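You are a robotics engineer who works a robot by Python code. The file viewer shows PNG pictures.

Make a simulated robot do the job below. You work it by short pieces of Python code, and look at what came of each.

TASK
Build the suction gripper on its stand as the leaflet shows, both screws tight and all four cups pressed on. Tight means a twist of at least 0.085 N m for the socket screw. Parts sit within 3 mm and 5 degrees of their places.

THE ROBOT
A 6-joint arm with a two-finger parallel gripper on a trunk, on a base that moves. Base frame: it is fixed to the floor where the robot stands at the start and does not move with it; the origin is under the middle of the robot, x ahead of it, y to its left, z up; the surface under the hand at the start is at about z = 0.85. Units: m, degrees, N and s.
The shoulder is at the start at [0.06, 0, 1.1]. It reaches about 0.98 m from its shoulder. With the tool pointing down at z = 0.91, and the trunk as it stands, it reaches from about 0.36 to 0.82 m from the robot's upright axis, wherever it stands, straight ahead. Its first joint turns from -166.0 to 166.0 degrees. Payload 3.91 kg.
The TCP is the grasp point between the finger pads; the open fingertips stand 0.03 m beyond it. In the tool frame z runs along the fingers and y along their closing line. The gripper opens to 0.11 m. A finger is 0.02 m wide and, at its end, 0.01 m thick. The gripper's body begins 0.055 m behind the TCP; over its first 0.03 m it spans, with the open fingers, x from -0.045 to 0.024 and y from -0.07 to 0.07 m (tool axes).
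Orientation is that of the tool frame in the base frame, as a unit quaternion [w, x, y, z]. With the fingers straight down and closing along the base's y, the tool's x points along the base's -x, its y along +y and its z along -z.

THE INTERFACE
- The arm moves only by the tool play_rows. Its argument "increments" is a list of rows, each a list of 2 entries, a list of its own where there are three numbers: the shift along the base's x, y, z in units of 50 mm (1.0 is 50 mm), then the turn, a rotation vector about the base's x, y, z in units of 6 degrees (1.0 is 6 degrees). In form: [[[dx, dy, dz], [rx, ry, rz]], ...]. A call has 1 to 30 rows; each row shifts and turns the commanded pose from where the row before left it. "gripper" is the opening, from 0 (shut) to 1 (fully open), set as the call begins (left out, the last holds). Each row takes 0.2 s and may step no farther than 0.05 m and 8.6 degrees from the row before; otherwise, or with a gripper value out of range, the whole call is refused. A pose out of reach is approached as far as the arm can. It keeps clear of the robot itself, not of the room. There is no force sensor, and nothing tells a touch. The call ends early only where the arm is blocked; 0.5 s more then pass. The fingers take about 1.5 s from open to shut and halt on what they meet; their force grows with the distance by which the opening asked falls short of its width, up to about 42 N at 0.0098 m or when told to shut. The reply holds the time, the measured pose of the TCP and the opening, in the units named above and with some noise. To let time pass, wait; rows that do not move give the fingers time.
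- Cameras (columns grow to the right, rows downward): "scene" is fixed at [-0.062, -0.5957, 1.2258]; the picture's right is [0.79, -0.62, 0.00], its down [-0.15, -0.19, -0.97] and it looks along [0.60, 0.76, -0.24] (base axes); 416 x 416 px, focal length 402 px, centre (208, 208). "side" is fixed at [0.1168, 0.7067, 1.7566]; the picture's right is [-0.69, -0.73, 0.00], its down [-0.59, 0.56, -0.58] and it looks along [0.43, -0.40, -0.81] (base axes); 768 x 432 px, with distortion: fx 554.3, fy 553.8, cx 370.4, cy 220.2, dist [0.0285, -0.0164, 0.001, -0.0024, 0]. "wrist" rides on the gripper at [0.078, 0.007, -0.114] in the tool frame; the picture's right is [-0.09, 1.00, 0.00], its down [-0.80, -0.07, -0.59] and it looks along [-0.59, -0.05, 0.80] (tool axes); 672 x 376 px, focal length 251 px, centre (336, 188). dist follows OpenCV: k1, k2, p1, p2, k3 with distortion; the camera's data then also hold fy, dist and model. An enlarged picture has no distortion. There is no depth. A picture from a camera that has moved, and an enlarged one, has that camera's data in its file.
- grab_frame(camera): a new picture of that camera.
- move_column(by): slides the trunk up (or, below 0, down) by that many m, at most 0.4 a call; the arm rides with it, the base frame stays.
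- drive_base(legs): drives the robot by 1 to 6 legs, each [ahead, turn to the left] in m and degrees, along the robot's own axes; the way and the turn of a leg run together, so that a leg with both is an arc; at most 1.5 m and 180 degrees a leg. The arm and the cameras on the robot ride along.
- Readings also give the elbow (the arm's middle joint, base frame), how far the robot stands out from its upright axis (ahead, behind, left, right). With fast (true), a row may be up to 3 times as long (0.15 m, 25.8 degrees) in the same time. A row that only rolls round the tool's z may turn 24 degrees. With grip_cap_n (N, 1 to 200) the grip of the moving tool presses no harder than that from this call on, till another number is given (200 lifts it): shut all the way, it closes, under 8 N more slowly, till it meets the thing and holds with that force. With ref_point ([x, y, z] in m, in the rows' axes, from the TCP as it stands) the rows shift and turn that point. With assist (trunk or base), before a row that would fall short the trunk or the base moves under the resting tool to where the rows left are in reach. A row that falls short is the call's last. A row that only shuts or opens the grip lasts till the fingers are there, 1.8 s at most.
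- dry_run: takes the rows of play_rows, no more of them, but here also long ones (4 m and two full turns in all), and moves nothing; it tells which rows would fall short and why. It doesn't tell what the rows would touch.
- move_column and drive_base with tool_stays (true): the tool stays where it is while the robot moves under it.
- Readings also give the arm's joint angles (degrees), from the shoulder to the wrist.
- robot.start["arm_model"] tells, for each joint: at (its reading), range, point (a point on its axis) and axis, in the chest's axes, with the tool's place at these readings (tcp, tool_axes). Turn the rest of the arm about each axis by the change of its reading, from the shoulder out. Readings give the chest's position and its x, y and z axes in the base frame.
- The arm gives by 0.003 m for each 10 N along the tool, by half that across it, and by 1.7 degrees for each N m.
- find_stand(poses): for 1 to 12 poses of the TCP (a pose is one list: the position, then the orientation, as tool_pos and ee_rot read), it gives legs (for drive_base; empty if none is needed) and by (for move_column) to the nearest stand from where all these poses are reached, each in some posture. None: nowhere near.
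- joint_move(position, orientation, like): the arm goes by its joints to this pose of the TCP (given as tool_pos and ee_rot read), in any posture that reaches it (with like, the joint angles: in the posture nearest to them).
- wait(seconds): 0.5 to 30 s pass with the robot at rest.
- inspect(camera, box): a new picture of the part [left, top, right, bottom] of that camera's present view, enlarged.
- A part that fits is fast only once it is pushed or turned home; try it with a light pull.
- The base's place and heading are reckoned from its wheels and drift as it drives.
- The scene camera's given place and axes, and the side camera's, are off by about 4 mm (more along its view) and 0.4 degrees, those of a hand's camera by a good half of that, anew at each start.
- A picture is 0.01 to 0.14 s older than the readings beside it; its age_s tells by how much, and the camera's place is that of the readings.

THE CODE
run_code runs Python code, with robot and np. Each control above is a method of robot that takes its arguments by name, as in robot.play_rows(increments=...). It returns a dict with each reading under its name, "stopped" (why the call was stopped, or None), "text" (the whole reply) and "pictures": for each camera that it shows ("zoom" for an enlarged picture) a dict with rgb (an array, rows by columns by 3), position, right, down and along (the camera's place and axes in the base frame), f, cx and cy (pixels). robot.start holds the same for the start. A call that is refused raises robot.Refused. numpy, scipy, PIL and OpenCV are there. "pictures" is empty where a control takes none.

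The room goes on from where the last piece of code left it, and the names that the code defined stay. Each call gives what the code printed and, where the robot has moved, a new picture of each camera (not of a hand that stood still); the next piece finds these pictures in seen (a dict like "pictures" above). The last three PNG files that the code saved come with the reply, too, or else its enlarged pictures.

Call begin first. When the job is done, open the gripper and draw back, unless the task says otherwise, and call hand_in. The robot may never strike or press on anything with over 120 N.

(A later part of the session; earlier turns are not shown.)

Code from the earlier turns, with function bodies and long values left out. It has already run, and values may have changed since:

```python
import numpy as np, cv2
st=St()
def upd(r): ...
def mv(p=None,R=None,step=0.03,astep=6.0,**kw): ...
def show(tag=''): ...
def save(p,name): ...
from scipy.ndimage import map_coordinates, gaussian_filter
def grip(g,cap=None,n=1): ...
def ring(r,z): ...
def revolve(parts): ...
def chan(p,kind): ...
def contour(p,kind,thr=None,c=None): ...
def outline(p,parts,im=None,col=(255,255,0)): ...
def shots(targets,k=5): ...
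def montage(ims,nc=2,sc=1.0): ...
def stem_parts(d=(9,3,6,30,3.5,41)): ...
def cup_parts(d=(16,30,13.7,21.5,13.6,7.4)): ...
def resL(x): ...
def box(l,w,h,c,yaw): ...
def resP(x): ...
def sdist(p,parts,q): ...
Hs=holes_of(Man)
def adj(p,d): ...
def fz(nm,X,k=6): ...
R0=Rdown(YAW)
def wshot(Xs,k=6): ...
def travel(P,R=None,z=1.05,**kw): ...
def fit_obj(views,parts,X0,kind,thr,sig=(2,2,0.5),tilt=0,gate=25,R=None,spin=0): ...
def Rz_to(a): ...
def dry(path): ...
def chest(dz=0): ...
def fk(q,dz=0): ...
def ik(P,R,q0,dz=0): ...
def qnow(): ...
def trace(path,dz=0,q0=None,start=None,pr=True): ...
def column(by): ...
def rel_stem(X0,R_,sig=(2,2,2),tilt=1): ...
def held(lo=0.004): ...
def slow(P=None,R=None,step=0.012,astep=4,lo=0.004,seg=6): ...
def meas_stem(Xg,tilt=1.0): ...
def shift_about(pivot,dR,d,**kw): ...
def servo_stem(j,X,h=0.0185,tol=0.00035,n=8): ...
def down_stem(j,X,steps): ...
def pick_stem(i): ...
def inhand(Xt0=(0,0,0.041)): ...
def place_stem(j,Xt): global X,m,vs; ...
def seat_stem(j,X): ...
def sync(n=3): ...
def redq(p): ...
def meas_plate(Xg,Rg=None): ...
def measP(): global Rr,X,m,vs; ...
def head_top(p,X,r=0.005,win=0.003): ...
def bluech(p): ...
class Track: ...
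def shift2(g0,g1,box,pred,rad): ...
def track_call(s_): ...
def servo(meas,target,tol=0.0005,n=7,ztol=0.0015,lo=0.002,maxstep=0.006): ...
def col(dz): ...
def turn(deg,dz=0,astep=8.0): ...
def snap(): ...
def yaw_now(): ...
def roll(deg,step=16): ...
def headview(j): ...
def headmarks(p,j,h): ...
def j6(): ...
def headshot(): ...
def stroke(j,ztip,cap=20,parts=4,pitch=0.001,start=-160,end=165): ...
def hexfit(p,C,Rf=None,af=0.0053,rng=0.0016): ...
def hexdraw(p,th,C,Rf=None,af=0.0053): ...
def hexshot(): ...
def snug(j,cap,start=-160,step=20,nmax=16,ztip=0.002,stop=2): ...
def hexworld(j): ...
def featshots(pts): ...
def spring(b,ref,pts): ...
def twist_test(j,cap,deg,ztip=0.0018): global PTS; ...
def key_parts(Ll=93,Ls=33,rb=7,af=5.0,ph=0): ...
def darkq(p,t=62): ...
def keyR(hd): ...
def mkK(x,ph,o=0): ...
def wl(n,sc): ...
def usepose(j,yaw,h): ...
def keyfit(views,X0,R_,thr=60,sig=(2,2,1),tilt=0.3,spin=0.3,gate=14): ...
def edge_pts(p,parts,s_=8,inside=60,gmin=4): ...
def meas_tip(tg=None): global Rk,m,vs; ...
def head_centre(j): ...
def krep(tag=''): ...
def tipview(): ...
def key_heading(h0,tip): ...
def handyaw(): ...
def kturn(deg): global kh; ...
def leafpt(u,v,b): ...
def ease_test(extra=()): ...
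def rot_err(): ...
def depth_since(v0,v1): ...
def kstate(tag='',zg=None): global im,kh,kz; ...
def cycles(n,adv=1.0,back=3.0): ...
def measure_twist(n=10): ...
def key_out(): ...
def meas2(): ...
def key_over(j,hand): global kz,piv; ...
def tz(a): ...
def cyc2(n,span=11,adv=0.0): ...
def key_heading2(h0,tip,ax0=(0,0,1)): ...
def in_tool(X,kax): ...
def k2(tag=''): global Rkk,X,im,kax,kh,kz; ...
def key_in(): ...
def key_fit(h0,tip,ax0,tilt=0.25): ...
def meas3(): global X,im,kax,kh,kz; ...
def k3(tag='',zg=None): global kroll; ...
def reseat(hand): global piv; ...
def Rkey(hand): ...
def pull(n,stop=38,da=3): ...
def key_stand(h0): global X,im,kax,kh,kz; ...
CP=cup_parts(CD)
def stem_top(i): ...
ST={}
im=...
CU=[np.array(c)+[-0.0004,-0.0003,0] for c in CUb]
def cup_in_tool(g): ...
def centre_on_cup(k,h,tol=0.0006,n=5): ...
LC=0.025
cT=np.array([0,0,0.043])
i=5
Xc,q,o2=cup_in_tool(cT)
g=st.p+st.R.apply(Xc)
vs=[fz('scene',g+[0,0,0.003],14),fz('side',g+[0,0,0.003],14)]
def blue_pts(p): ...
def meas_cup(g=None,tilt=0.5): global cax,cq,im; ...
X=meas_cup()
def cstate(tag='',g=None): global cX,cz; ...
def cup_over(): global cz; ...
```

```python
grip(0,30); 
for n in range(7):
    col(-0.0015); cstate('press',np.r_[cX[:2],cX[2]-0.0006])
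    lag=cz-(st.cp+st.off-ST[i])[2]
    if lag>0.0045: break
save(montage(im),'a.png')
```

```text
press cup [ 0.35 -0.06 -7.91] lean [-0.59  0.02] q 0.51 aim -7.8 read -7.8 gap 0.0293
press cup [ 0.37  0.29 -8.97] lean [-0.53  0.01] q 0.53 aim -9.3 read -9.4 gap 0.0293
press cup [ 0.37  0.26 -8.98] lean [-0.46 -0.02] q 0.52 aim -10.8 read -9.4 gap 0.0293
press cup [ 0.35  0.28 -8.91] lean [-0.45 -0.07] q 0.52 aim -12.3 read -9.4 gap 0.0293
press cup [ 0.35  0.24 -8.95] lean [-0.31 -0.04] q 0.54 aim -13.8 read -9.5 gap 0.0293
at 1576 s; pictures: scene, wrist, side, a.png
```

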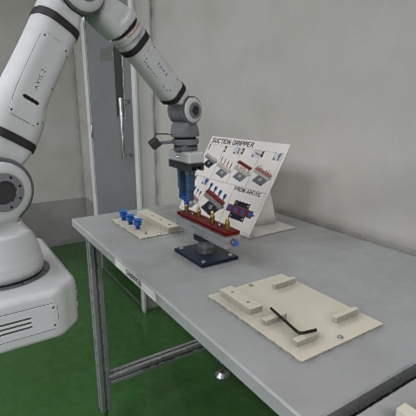

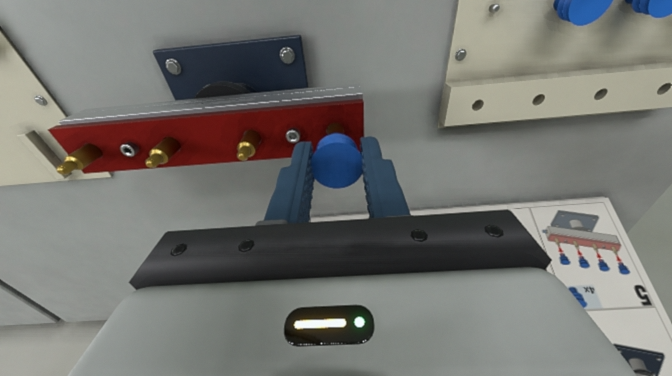

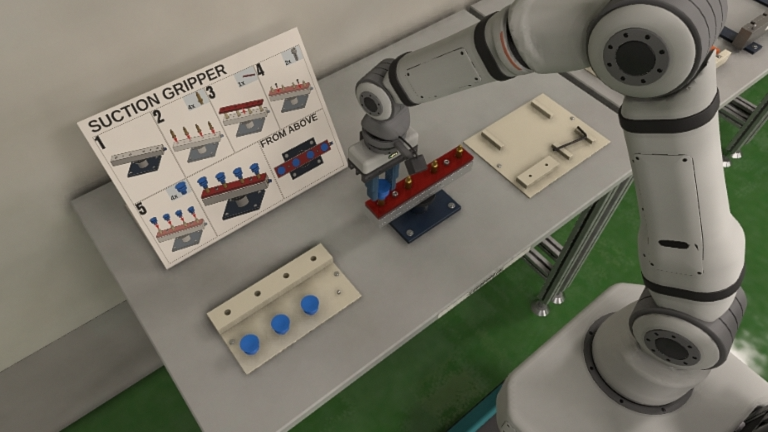

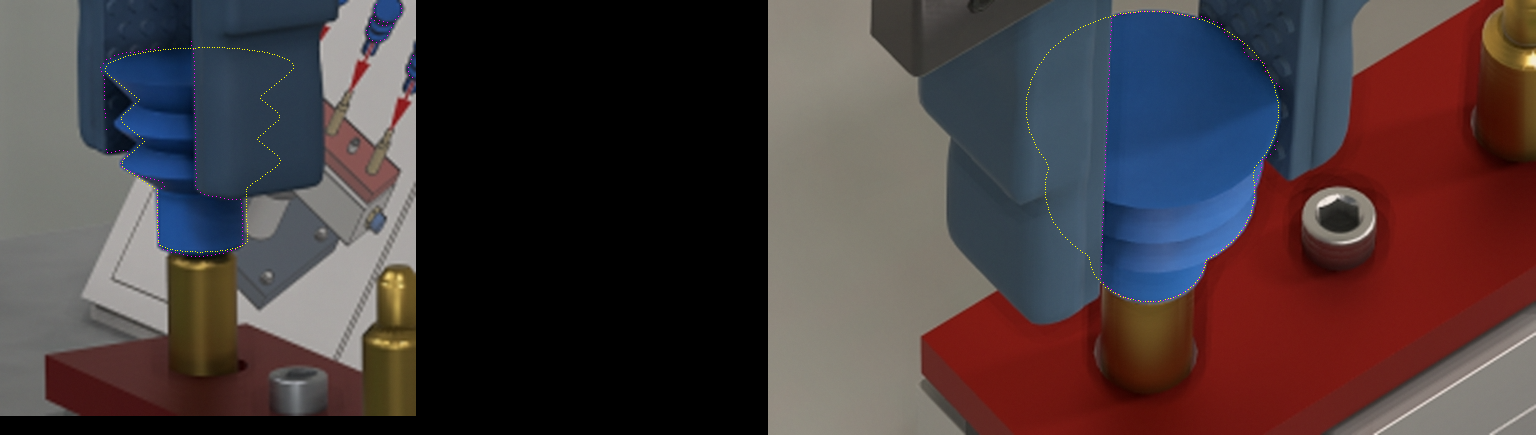

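```python
grip(0,200)
for n in range(3):
    col(-0.0015); cstate('press',np.r_[cX[:2],cX[2]-0.0002])
a=fz('scene',ST[i]+[0,0,-0.008],24)['rgb']
lag=cz-(st.cp+st.off-ST[i])[2]; print('lag',lag)
col(lag); cstate('free',cX)
b=fz('scene',ST[i]+[0,0,-0.008],24)['rgb']
for n in range(2):
    col(0.001); cstate('pull',cX)
c=fz('scene',ST[i]+[0,0,-0.008],24)['rgb']
save(np.hstack([a,b,c]),'a.png')
```

```text
press cup [ 0.33  0.26 -8.97] lean [-0.31 -0.13] q 0.5 aim -15.3 read -9.5 gap 0.0287
press cup [ 0.31  0.26 -8.96] lean [-0.29 -0.08] q 0.49 aim -16.8 read -9.5 gap 0.0287
press cup [ 0.28  0.27 -8.96] lean [-0.29 -0.08] q 0.49 aim -18.3 read -9.5 gap 0.0287
lag 0.009379437579367544
free cup [ 0.26  0.27 -8.94] lean [-0.21 -0.17] q 0.5 aim -9.0 read -9.5 gap 0.0287
pull cup [ 0.2   0.3  -8.87] lean [-0.26 -0.15] q 0.49 aim -8.0 read -9.5 gap 0.0287
pull cup [ 0.15  0.3  -8.85] lean [-0.25 -0.13] q 0.5 aim -7.0 read -9.5 gap 0.0287
at 1585 s; pictures: scene, wrist, side, a.png
```

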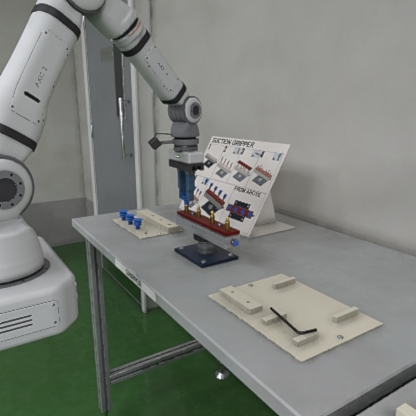

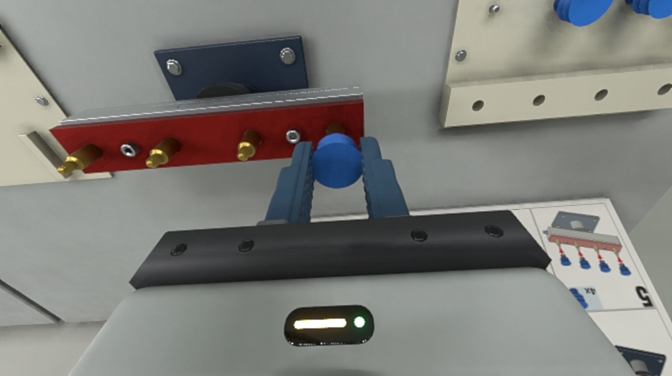

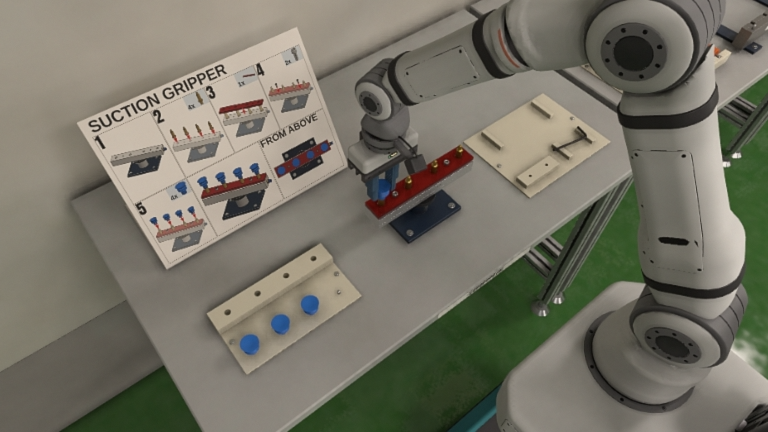

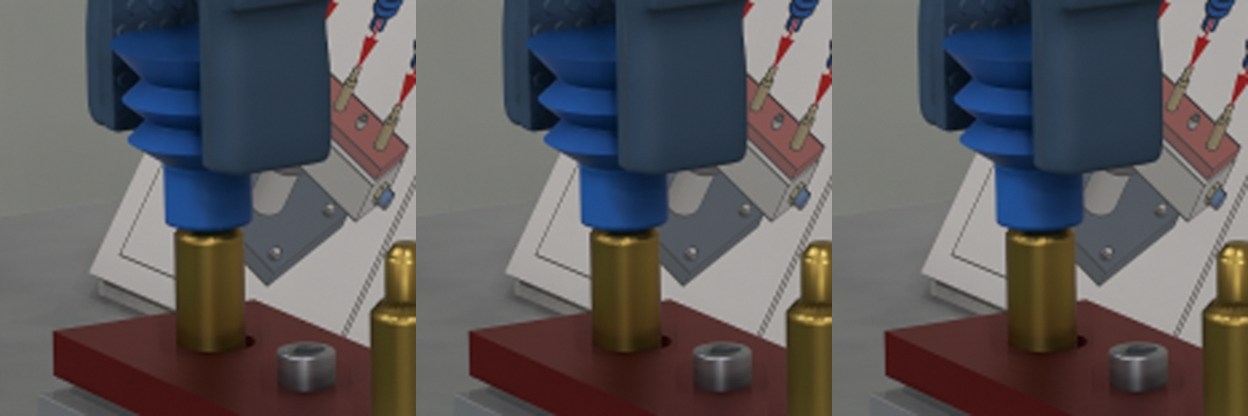

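```python
def cup_release():
    grip(0.044,20); upd(robot.wait(seconds=0.6)); print('open',st.gap)
    assert st.gap>0.04
    mv(st.cp+[0,0,0.025],step=0.006); mv([st.cp[0],st.cp[1],1.07],step=0.02); upd(robot.wait(seconds=0.5))
def cup_check(i):
    g=ST[i]+[0,0,-0.0093]
    vs=[fz('scene',g+[0,0,0.008],16),fz('side',g+[0,0,0.01],14)]
    X=g
    for gate in (14,6): X,R_,m,q=fit_obj(vs,CP,X,'blue',0.3,sig=(2,2,2),tilt=2,gate=gate)
    print('cup on',i,((X-Hs[i])*1000).round(2),'lean',np.degrees(R_.apply([0,0,1])[:2]).round(2),q); return [outline(p,m) for p in vs]
def cup_pick(k):
    mv(np.r_[CU[k][:2],1.07],R0,step=0.03); sync(2)
    mv(CU[k]+[0,0,0.075],R0,step=0.02)
    o=centre_on_cup(k,0.075,tol=0.001)
    mv(st.cp-[0,0,0.032],step=0.008); o=centre_on_cup(k,0.043)
    grip(0,20); upd(robot.wait(seconds=0.7)); print('gap',st.gap); held(LC)
    slow(st.cp+[0,0,0.012],step=0.004,lo=LC); slow([st.cp[0],st.cp[1],1.07],lo=LC)
    Xc,q,o2=cup_in_tool(cT); print('held',(Xc*1000).round(1),q); return o2
col(-0.0022); cup_release(); ims=cup_check(5)
o=cup_pick(1)
save(montage(ims+[o]),'a.png')
```

```text
open 0.0436
cup on 5 [ 0.32  0.06 32.77] lean [ 0.31 -0.22] 0.71
sync [-0.1  1.2  0.2] [-0.1  -0.48  0.01]
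  cup in tool [ 0.3  1.1 75.5] 0.99
  cup in tool [-0.3  0.6 74.9] 0.7
  cup in tool [-0.9  0.  43.1] 0.99
  cup in tool [ 0.1  0.5 42.8] 0.99
gap 0.0297
held [ 0.4 -0.  43.1] 0.74
at 1607 s; pictures: scene, wrist, side, a.png
```

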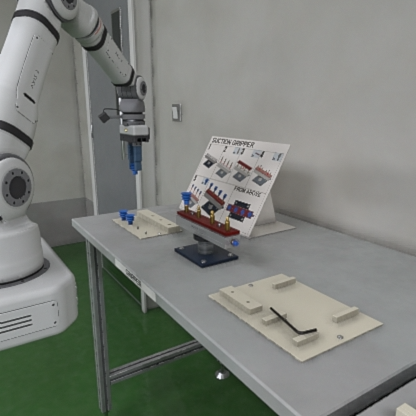

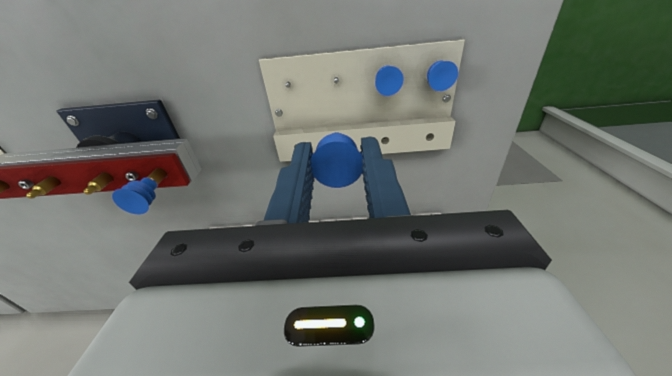

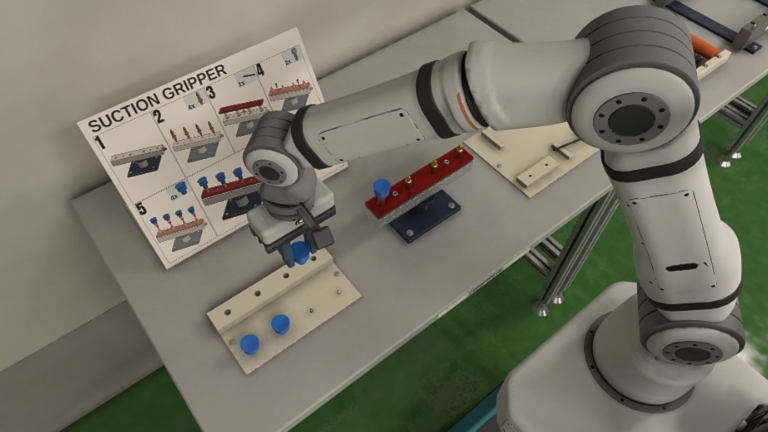

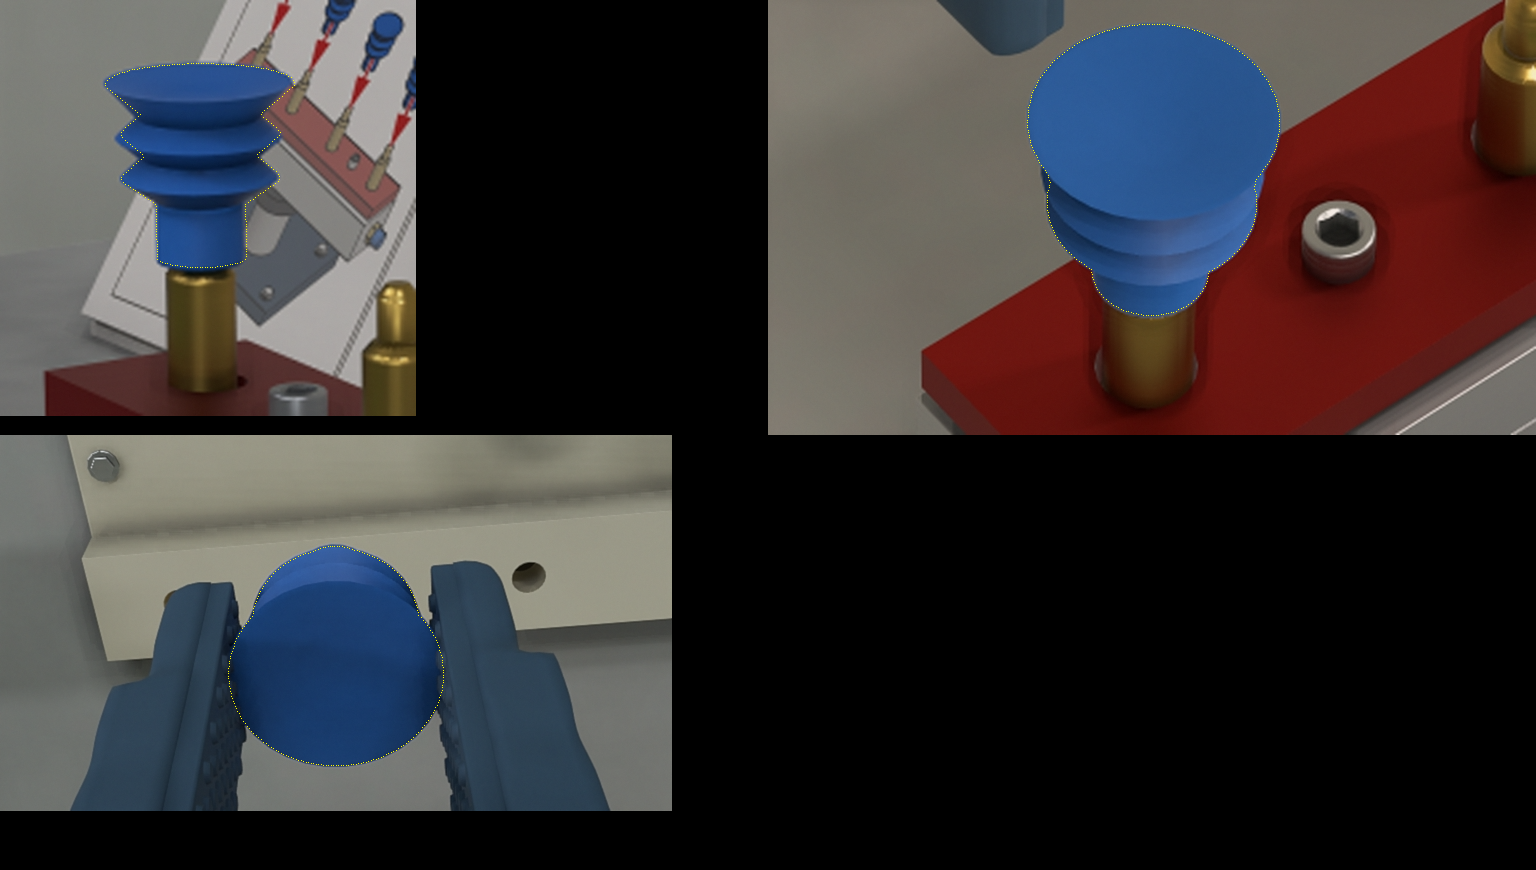

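```python
def cup_to(i_):
    global i
    i=i_
    ST[i]=stem_top(i)[0]; print('stem',((ST[i]-Hs[i])*1000).round(2))
    slow(np.r_[ST[i][:2],1.07],R0,lo=LC); sync(2)
    slow(ST[i]+[0,0,0.007+0.043],R0,step=0.008,lo=LC); cstate('hover')
    assert cq>0.3 and np.linalg.norm((cX-ST[i])[:2])<0.005
    cup_over()
def cup_slide():
    for dz in (0.003,0.002,0.002,0.002,0.0015):
        z0=cz; col(-dz); cstate('down',np.r_[cX[:2],cX[2]-dz*0.8])
        if z0-cz<dz*0.35: print('resists'); return False
    return True
cup_to(3); a=montage(im); ok=cup_slide()
save(a,'a.png'); save(montage(im),'b.png')
```

```text
stem [ 0.63  0.35 41.56]
sync [-0.3 -0.7  0.4] [0.2  0.06 0.11]
hover cup [-0.16 -0.6   8.1 ] lean [-0.04 -0.4 ] q 0.54 aim 7.5 read 7.1 gap 0.0297
  err mm [ 0.85  0.2  -0.05]
  err mm [-0.22  0.13 -0.36]
over cup [-0.29  0.07  2.56] lean [ 0.   -0.33] q 0.53 aim 2.8 read 1.9 gap 0.0297
down cup [-0.05  0.22 -0.14] lean [-0.1  -0.18] q 0.52 aim -0.2 read -1.0 gap 0.0297
down cup [ 0.14  0.18 -2.49] lean [-0.13 -0.26] q 0.52 aim -2.2 read -4.0 gap 0.0297
down cup [ 0.29  0.15 -4.83] lean [-0.16 -0.24] q 0.52 aim -4.2 read -5.9 gap 0.0297
down cup [ 0.37  0.21 -5.95] lean [-0.19 -0.2 ] q 0.53 aim -6.2 read -7.2 gap 0.0297
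down cup [ 0.44  0.22 -8.16] lean [-0.24 -0.13] q 0.52 aim -7.7 read -8.8 gap 0.0297
at 1627 s; pictures: scene, wrist, side, a.png, b.png
```

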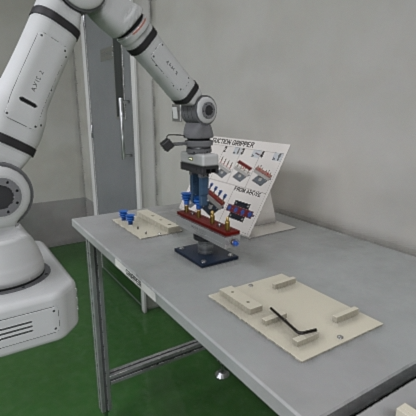

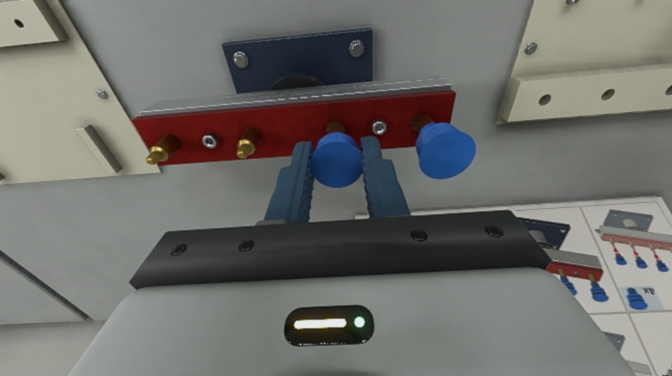

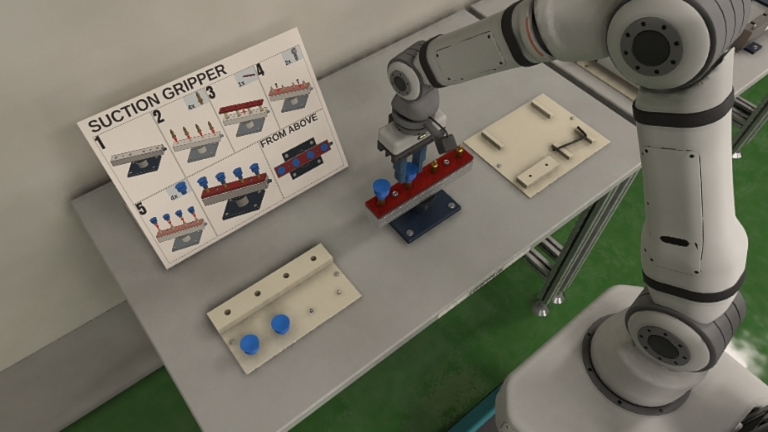

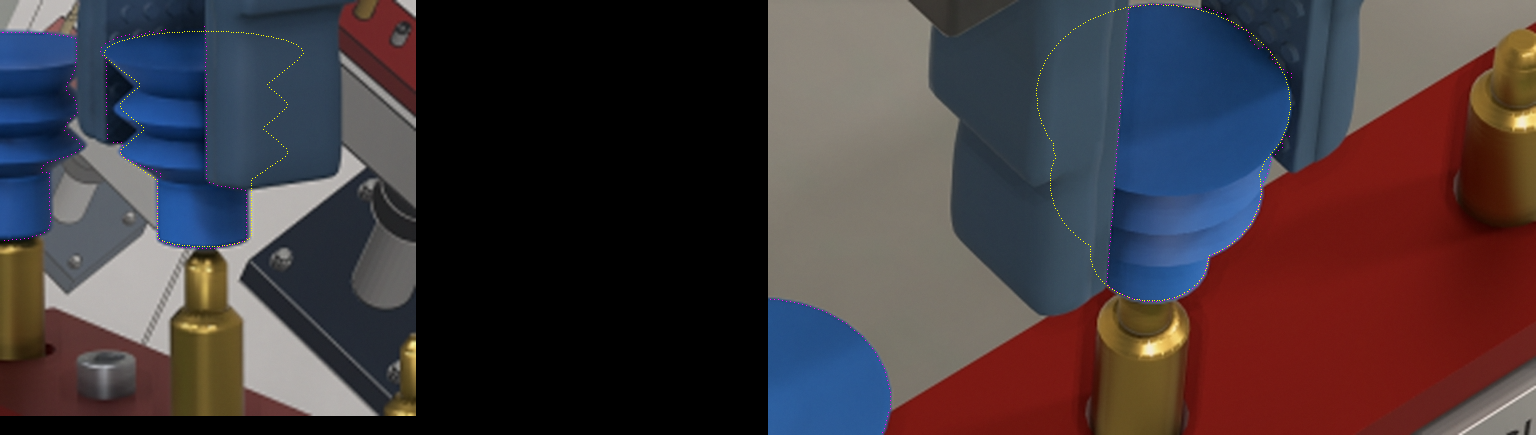

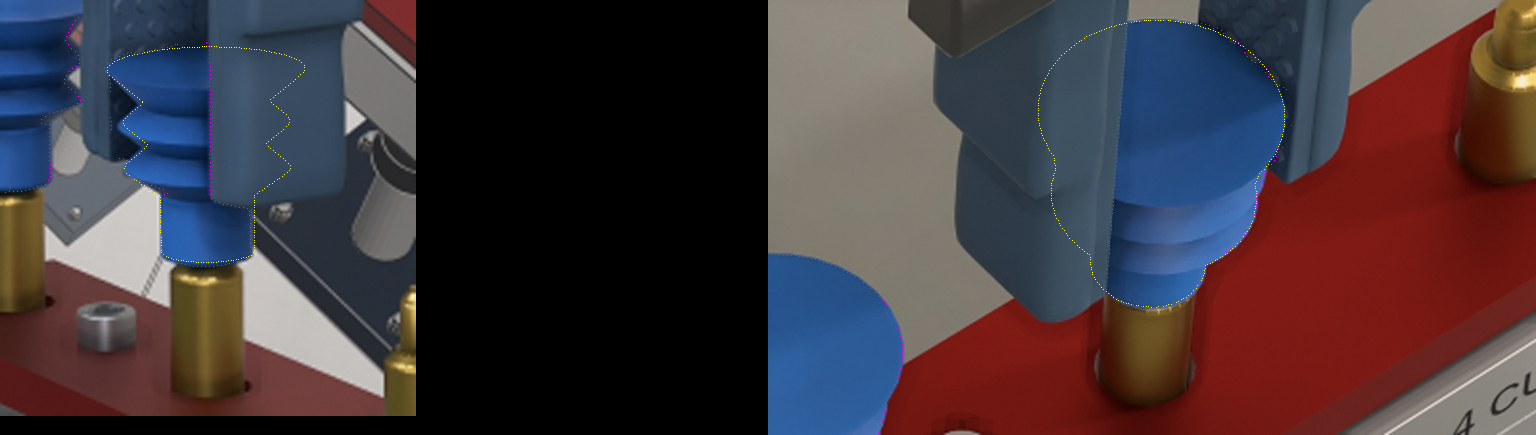

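```python
def cup_press():
    grip(0,200)
    for n in range(8):
        col(-0.002); cstate('press',np.r_[cX[:2],max(cX[2]-0.0006,ST[i][2]-0.009)])
        lag=cz-(st.cp+st.off-ST[i])[2]
        if lag>0.008: break
    zh=cz; col(lag); col(0.002); cstate('pull',cX); rise=cz-zh
    col(-0.0022); print('home at %.2f, rise under pull %.2f mm'%(zh*1000,rise*1000)); return zh<-0.0083 and rise<0.0006
ok=cup_press(); print(ok)
if ok:
    cup_release(); ims=cup_check(i); o=cup_pick(2); save(montage(ims+[o]),'a.png')
```

```text
press cup [ 0.14 -0.07 -8.82] lean [-0.13 -0.17] q 0.5 aim -9.7 read -9.4 gap 0.0285
press cup [ 0.13 -0.07 -8.81] lean [-0.12 -0.14] q 0.49 aim -11.7 read -9.4 gap 0.0285
press cup [ 0.16 -0.06 -8.83] lean [-0.09 -0.15] q 0.51 aim -13.7 read -9.4 gap 0.0285
press cup [ 0.17 -0.05 -8.82] lean [-0.1  -0.14] q 0.5 aim -15.7 read -9.4 gap 0.0285
press cup [ 0.19 -0.05 -8.82] lean [-0.1  -0.14] q 0.5 aim -17.7 read -9.4 gap 0.0285
pull cup [ 0.37 -0.03 -6.96] lean [-0.09 -0.16] q 0.48 aim -6.8 read -7.2 gap 0.0285
home at -8.82, rise under pull 1.86 mm
False
at 1639 s; pictures: scene, wrist, side, 3937_zoom.png, 3943_zoom.png, 3944_zoom.png
```

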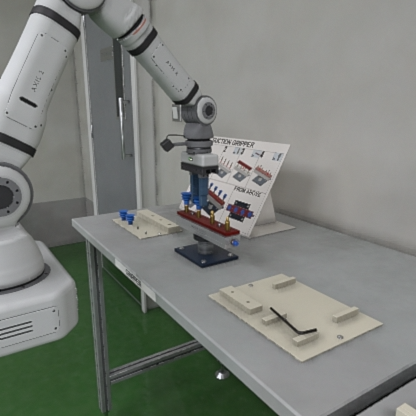

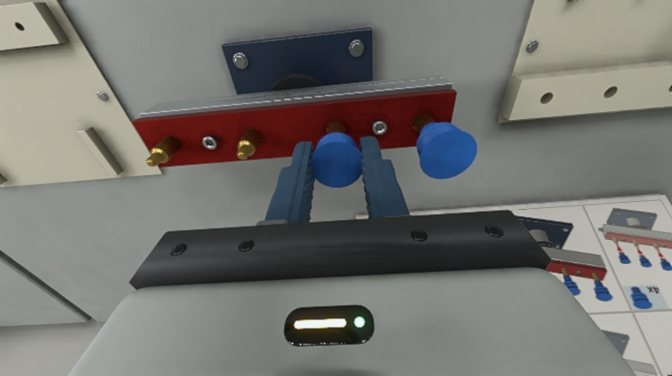

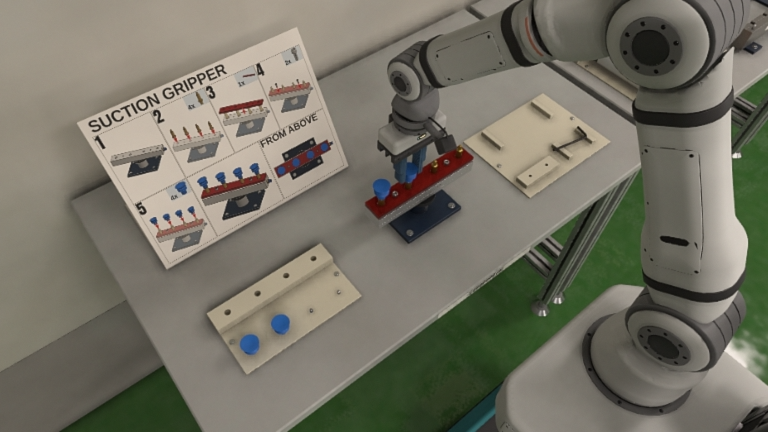

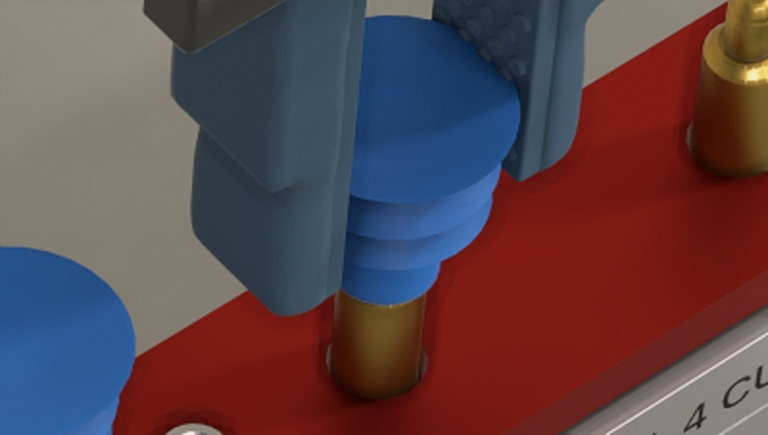

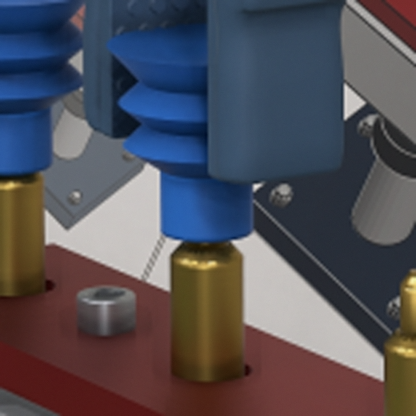

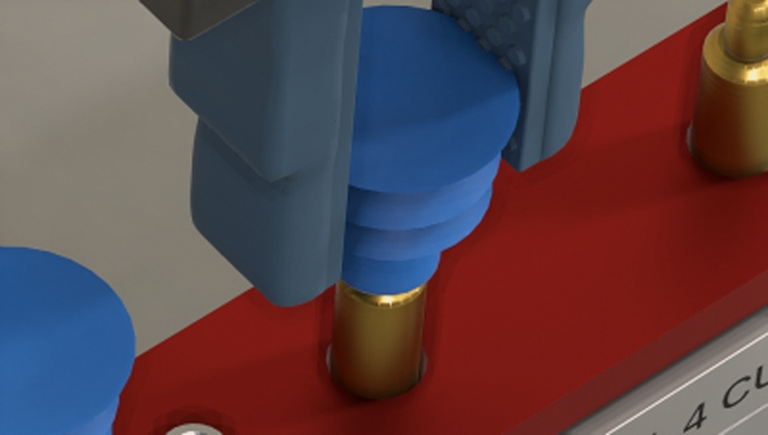

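```python
cstate('now',np.r_[cX[:2],ST[i][2]-0.0088])
for n in range(3):
    col(-0.003); cstate('press',cX)
upd(robot.wait(seconds=1.0))
lag=cz-(st.cp+st.off-ST[i])[2]; zh=cz
col(lag-0.001); cstate('-1',cX)
for n in range(4):
    col(0.0006); cstate('pull',cX)
    if cz-zh>0.0004: break
save(montage(im),'a.png')
```

```text
now cup [ 0.53 -0.03 -9.07] lean [-0.06 -0.16] q 0.5 aim -9.0 read -9.6 gap 0.0285
press cup [ 0.37  0.12 -9.11] lean [-0.17 -0.14] q 0.5 aim -12.0 read -9.7 gap 0.0285
press cup [ 0.49  0.21 -9.18] lean [-0.1  -0.11] q 0.5 aim -15.0 read -9.8 gap 0.0285
press cup [ 0.6   0.01 -9.32] lean [-0.13 -0.13] q 0.5 aim -18.0 read -9.8 gap 0.0285
-1 cup [ 0.04 -0.07 -9.1 ] lean [-0.09 -0.17] q 0.48 aim -10.3 read -9.7 gap 0.0285
pull cup [ 0.   -0.05 -9.1 ] lean [-0.07 -0.18] q 0.5 aim -9.7 read -9.7 gap 0.0285
pull cup [ 0.02 -0.05 -9.07] lean [-0.04 -0.17] q 0.49 aim -9.1 read -9.6 gap 0.0285
pull cup [ 0.07 -0.05 -9.07] lean [-0.07 -0.19] q 0.5 aim -8.5 read -9.6 gap 0.0285
pull cup [ 0.19  0.01 -8.28] lean [-0.08 -0.13] q 0.48 aim -7.9 read -9.1 gap 0.0285
at 1653 s; pictures: scene, wrist, side, a.png
```

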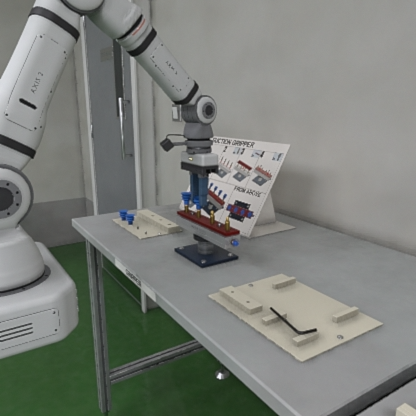

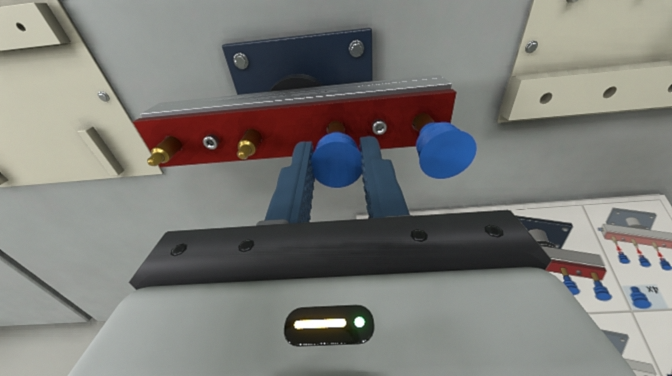

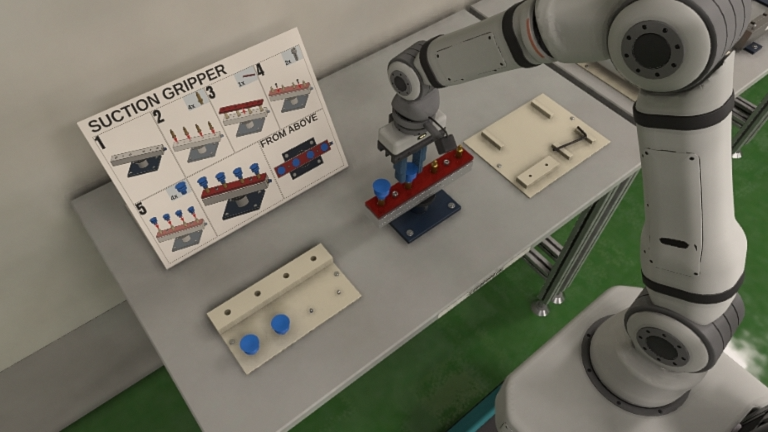

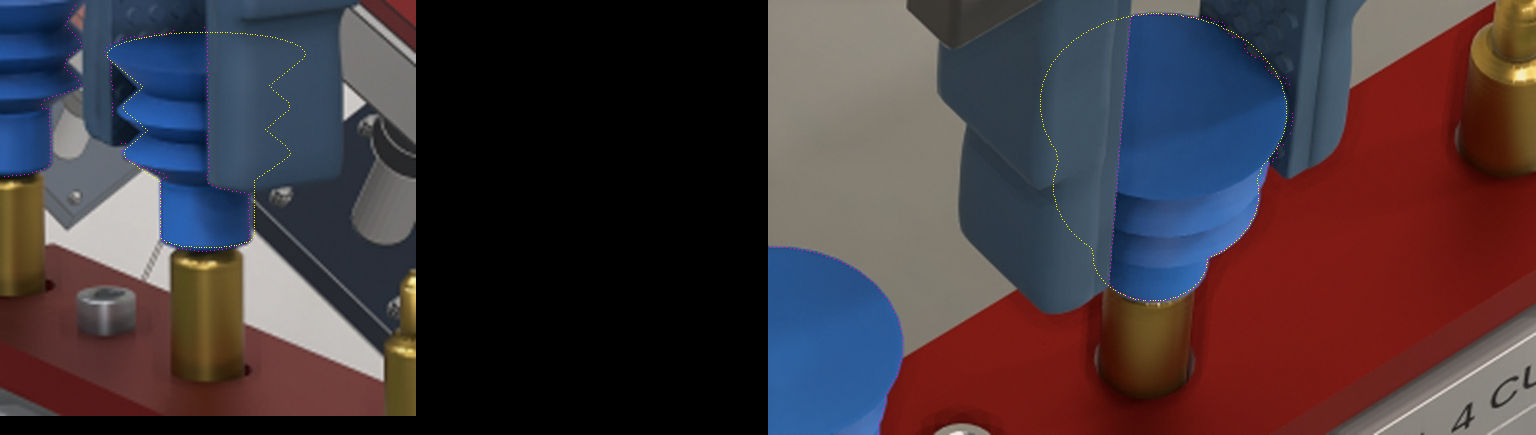

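```python
for dz in (0.003,0.004,0.004):
    col(dz); cstate('off',np.r_[cX[:2],cX[2]+dz])
ST[i]=ST[i]  # stem may have shifted; re-centre on it
Tn_,a_,q_,_=stem_top(i); print('stem',((Tn_-Hs[i])*1000).round(2),np.degrees(a_[:2]).round(2),q_)
if q_>0.35 and np.linalg.norm(Tn_-ST[i])<0.0015: ST[i][:2]=Tn_[:2]
P=servo(meas_cup,ST[i]+[0,0,0.003],tol=0.0003,n=12,ztol=0.0012,lo=LC); cstate('over')
for dz in (0.003,0.003,0.002,0.001,0.001,0.0007,0.0007,0.0007,0.0007,0.001,0.001,0.001):
    col(-dz); cstate('down',np.r_[cX[:2],max(cX[2]-dz*0.8,ST[i][2]-0.009)])
    if cz-(st.cp+st.off-ST[i])[2]>0.003: break
save(montage(im),'a.png')
```

```text
off cup [ 0.28  0.03 -5.47] lean [-0.08 -0.18] q 0.49 aim -4.9 read -7.1 gap 0.0285
off cup [ 0.43  0.11 -1.09] lean [ 0.02 -0.15] q 0.49 aim -0.9 read -2.0 gap 0.0285
off cup [-0.24 -0.38  2.58] lean [ 0.02 -0.19] q 0.5 aim 3.1 read 1.5 gap 0.0285
stem [ 0.69  0.47 41.44] [ 0.13 -0.19] 0.52
  err mm [-0.28 -0.42 -0.46]
  err mm [-0.29  0.55  0.42]
  err mm [-0.    0.59 -0.07]
  err mm [0.21 0.6  1.06]
  err mm [ 0.11 -0.11 -0.07]
over cup [ 0.07 -0.11  2.97] lean [ 0.11 -0.35] q 0.56 aim 3.0 read 1.6 gap 0.0285
down cup [ 0.2  -0.12 -0.25] lean [-0.02 -0.16] q 0.5 aim -0.0 read -1.4 gap 0.0285
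down cup [ 0.25 -0.08 -2.93] lean [-0.   -0.16] q 0.48 aim -3.0 read -4.5 gap 0.0285
down cup [ 0.38 -0.06 -5.2 ] lean [-0.11 -0.15] q 0.49 aim -5.0 read -6.2 gap 0.0285
down cup [ 0.39 -0.06 -5.21] lean [-0.07 -0.19] q 0.48 aim -6.0 read -6.2 gap 0.0285
down cup [ 0.56 -0.07 -6.51] lean [-0.07 -0.16] q 0.48 aim -7.0 read -7.7 gap 0.0285
down cup [ 0.1  -0.68 -7.74] lean [-0.1  -0.18] q 0.48 aim -7.7 read -8.6 gap 0.0285
down cup [ 0.2  -0.64 -8.03] lean [-0.05 -0.15] q 0.49 aim -8.4 read -8.9 gap 0.0285
down cup [ 0.05 -0.23 -8.75] lean [-0.05 -0.2 ] q 0.48 aim -9.1 read -10.0 gap 0.0285
down cup [ 0.13 -0.16 -8.8 ] lean [-0.07 -0.13] q 0.51 aim -9.8 read -10.1 gap 0.0285
down cup [ 0.14 -0.16 -8.82] lean [-0.1  -0.16] q 0.49 aim -10.8 read -10.1 gap 0.0285
down cup [ 0.14 -0.15 -8.81] lean [-0.1  -0.17] q 0.49 aim -11.8 read -10.1 gap 0.0285
at 1683 s; pictures: scene, wrist, side, a.png
```

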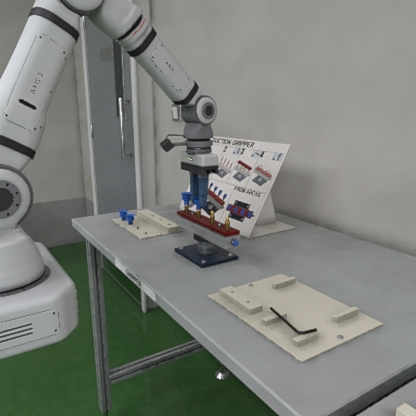

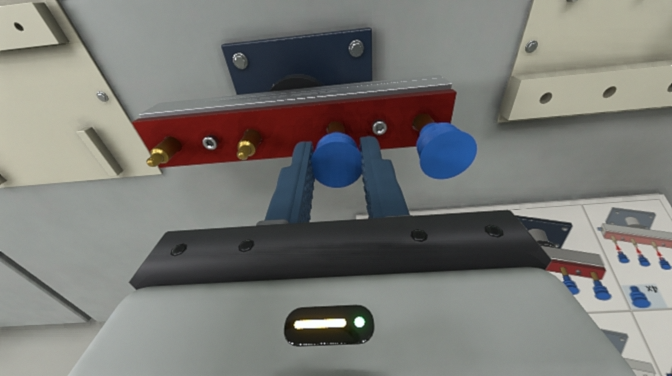

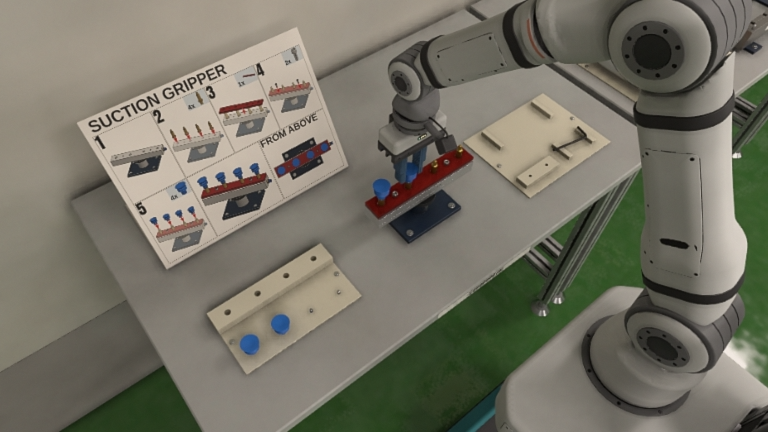

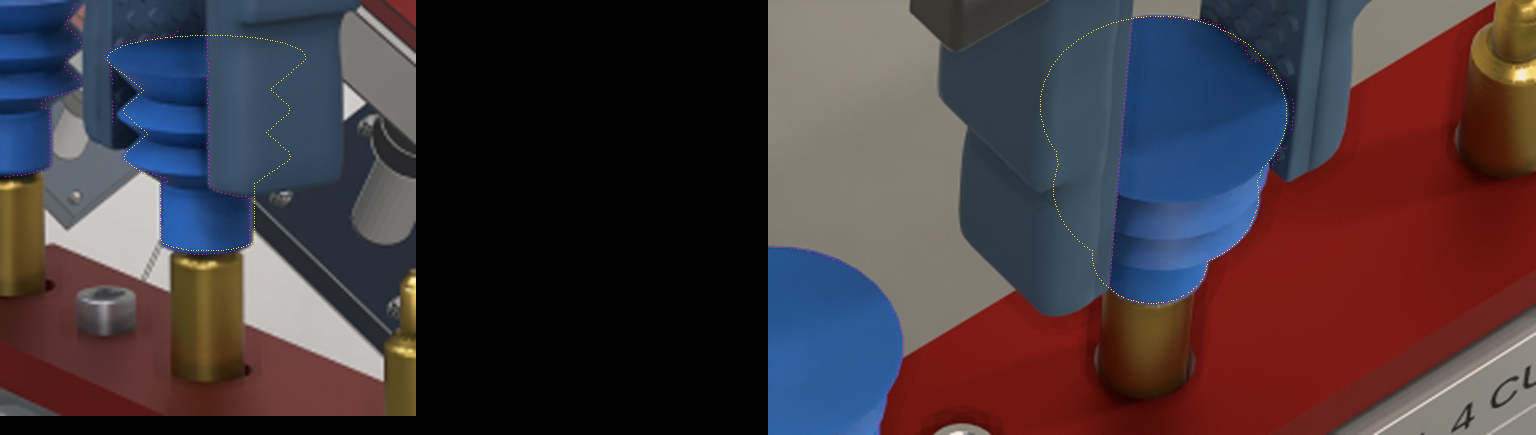

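```python
def ch(): return round(st.r['chest position'][2]*1000,1)
cstate('now',cX); print('   chest',ch())
for n in range(2):
    col(-0.002); cstate('press',cX); print('   chest',ch())
zh=cz; lag=cz-(st.cp+st.off-ST[i])[2]
col((lag-0.001)/2); col((lag-0.001)/2); cstate('-1',cX); print('   chest',ch())
for n in range(4):
    col(0.00055); cstate('pull',cX); print('   chest',ch())
    if cz-zh>0.0004: break
save(montage(im),'a.png')
```

```text
now cup [ 0.15 -0.16 -8.82] lean [-0.08 -0.13] q 0.51 aim -11.8 read -10.1 gap 0.0285
   chest 1076.1
press cup [ 0.16 -0.15 -8.82] lean [-0.09 -0.16] q 0.49 aim -13.8 read -10.1 gap 0.0285
   chest 1076.1
press cup [ 0.18 -0.14 -8.83] lean [-0.06 -0.13] q 0.5 aim -15.8 read -10.2 gap 0.0285
   chest 1073.5
-1 cup [ 0.18 -0.11 -8.78] lean [-0.1  -0.14] q 0.49 aim -9.8 read -10.1 gap 0.0285
   chest 1075.5
pull cup [ 0.18 -0.13 -8.81] lean [-0.06 -0.14] q 0.5 aim -9.3 read -10.1 gap 0.0285
   chest 1075.5
pull cup [ 0.17 -0.13 -8.81] lean [-0.07 -0.14] q 0.49 aim -8.7 read -10.2 gap 0.0285
   chest 1075.5
pull cup [ 0.18 -0.12 -8.81] lean [-0.1  -0.17] q 0.5 aim -8.2 read -10.1 gap 0.0285
   chest 1079.2
pull cup [ 0.19 -0.11 -8.8 ] lean [-0.08 -0.14] q 0.51 aim -7.6 read -10.1 gap 0.0285
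   chest 1079.1
at 1695 s; pictures: scene, wrist, side, a.png
```

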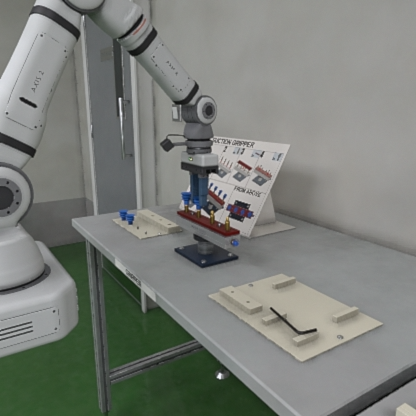

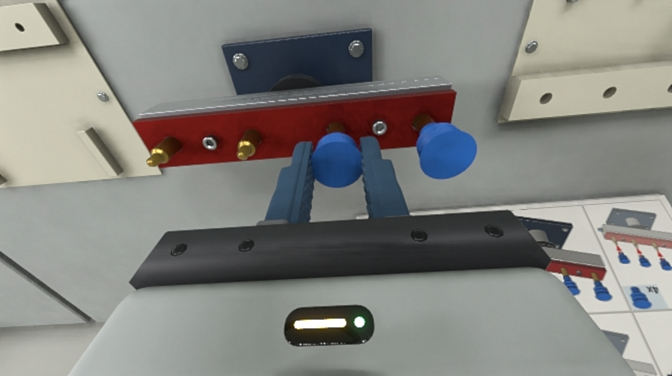

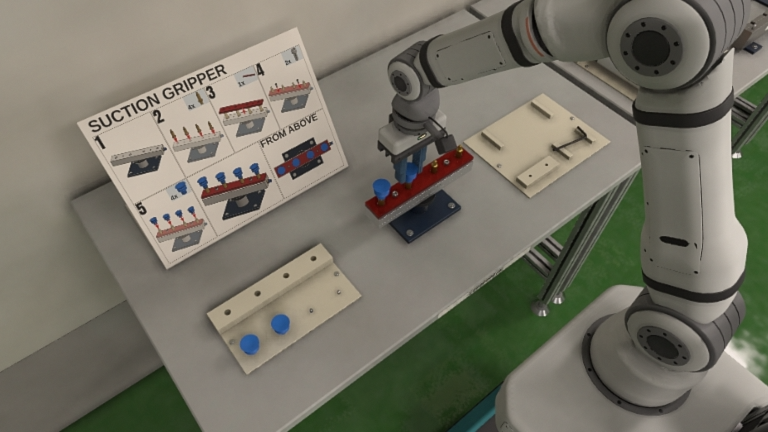

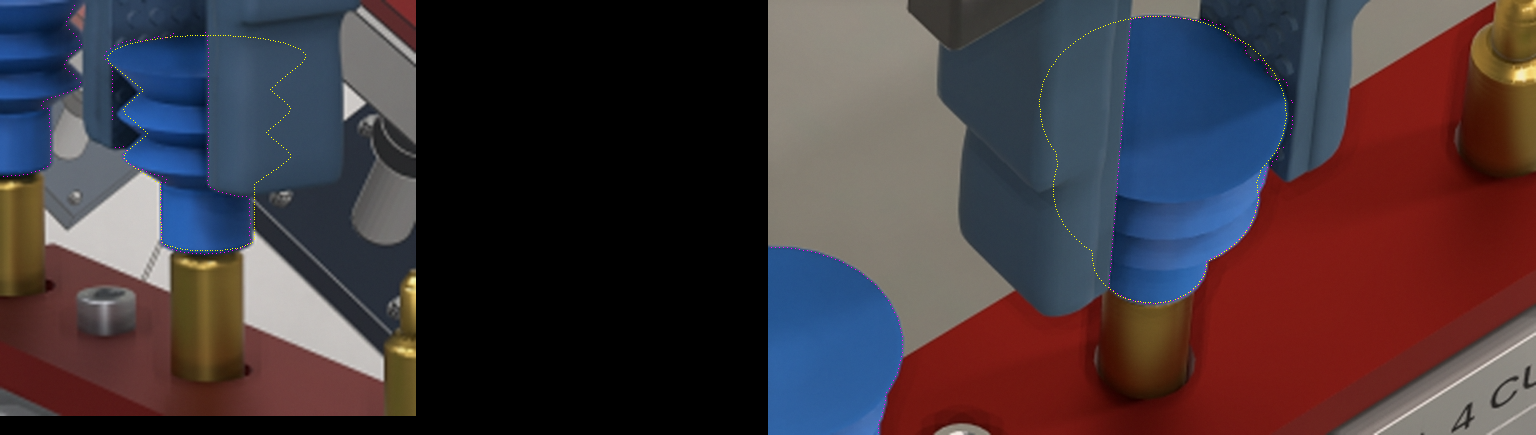

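```python
col(-0.0018); cstate('neutral',cX)
cup_release(); ims=cup_check(3); ims+=cup_check(5)
o=cup_pick(2); save(montage(ims),'a.png'); save(o,'b.png')
```

```text
neutral cup [ 0.19 -0.12 -8.81] lean [-0.09 -0.15] q 0.51 aim -9.4 read -10.1 gap 0.0285
open 0.0439
cup on 3 [ 0.67  0.23 32.79] lean [ 0.27 -0.34] 0.68
cup on 5 [ 0.38  0.08 32.76] lean [ 0.29 -0.24] 0.71
sync [ 0.9  0.6 -0.3] [-0.05  0.06 -0.32]
  cup in tool [-0.8  0.8 75.9] 1.0
  cup in tool [-1.5  0.9 43. ] 0.95
  cup in tool [ 0.7  0.6 42.5] 0.48
Traceback (most recent call last):
  File "code153", line 3, in <module>
    o=cup_pick(2); save(montage(ims),'a.png'); save(o,'b.png')
  File "code147", line 15, in cup_pick
    mv(st.cp-[0,0,0.032],step=0.008); o=centre_on_cup(k,0.043)
                                        ~~~~~~~~~~~~~^^^^^^^^^
  File "code141", line 6, in centre_on_cup
    if q<0.5: raise RuntimeError('poor fit')
              ^^^^^^^^^^^^^^^^^^^^^^^^^^^^^^
RuntimeError: poor fit
at 1710 s; pictures: scene, wrist, side, 4154_zoom.png, 4157_zoom.png, 4160_zoom.png
```

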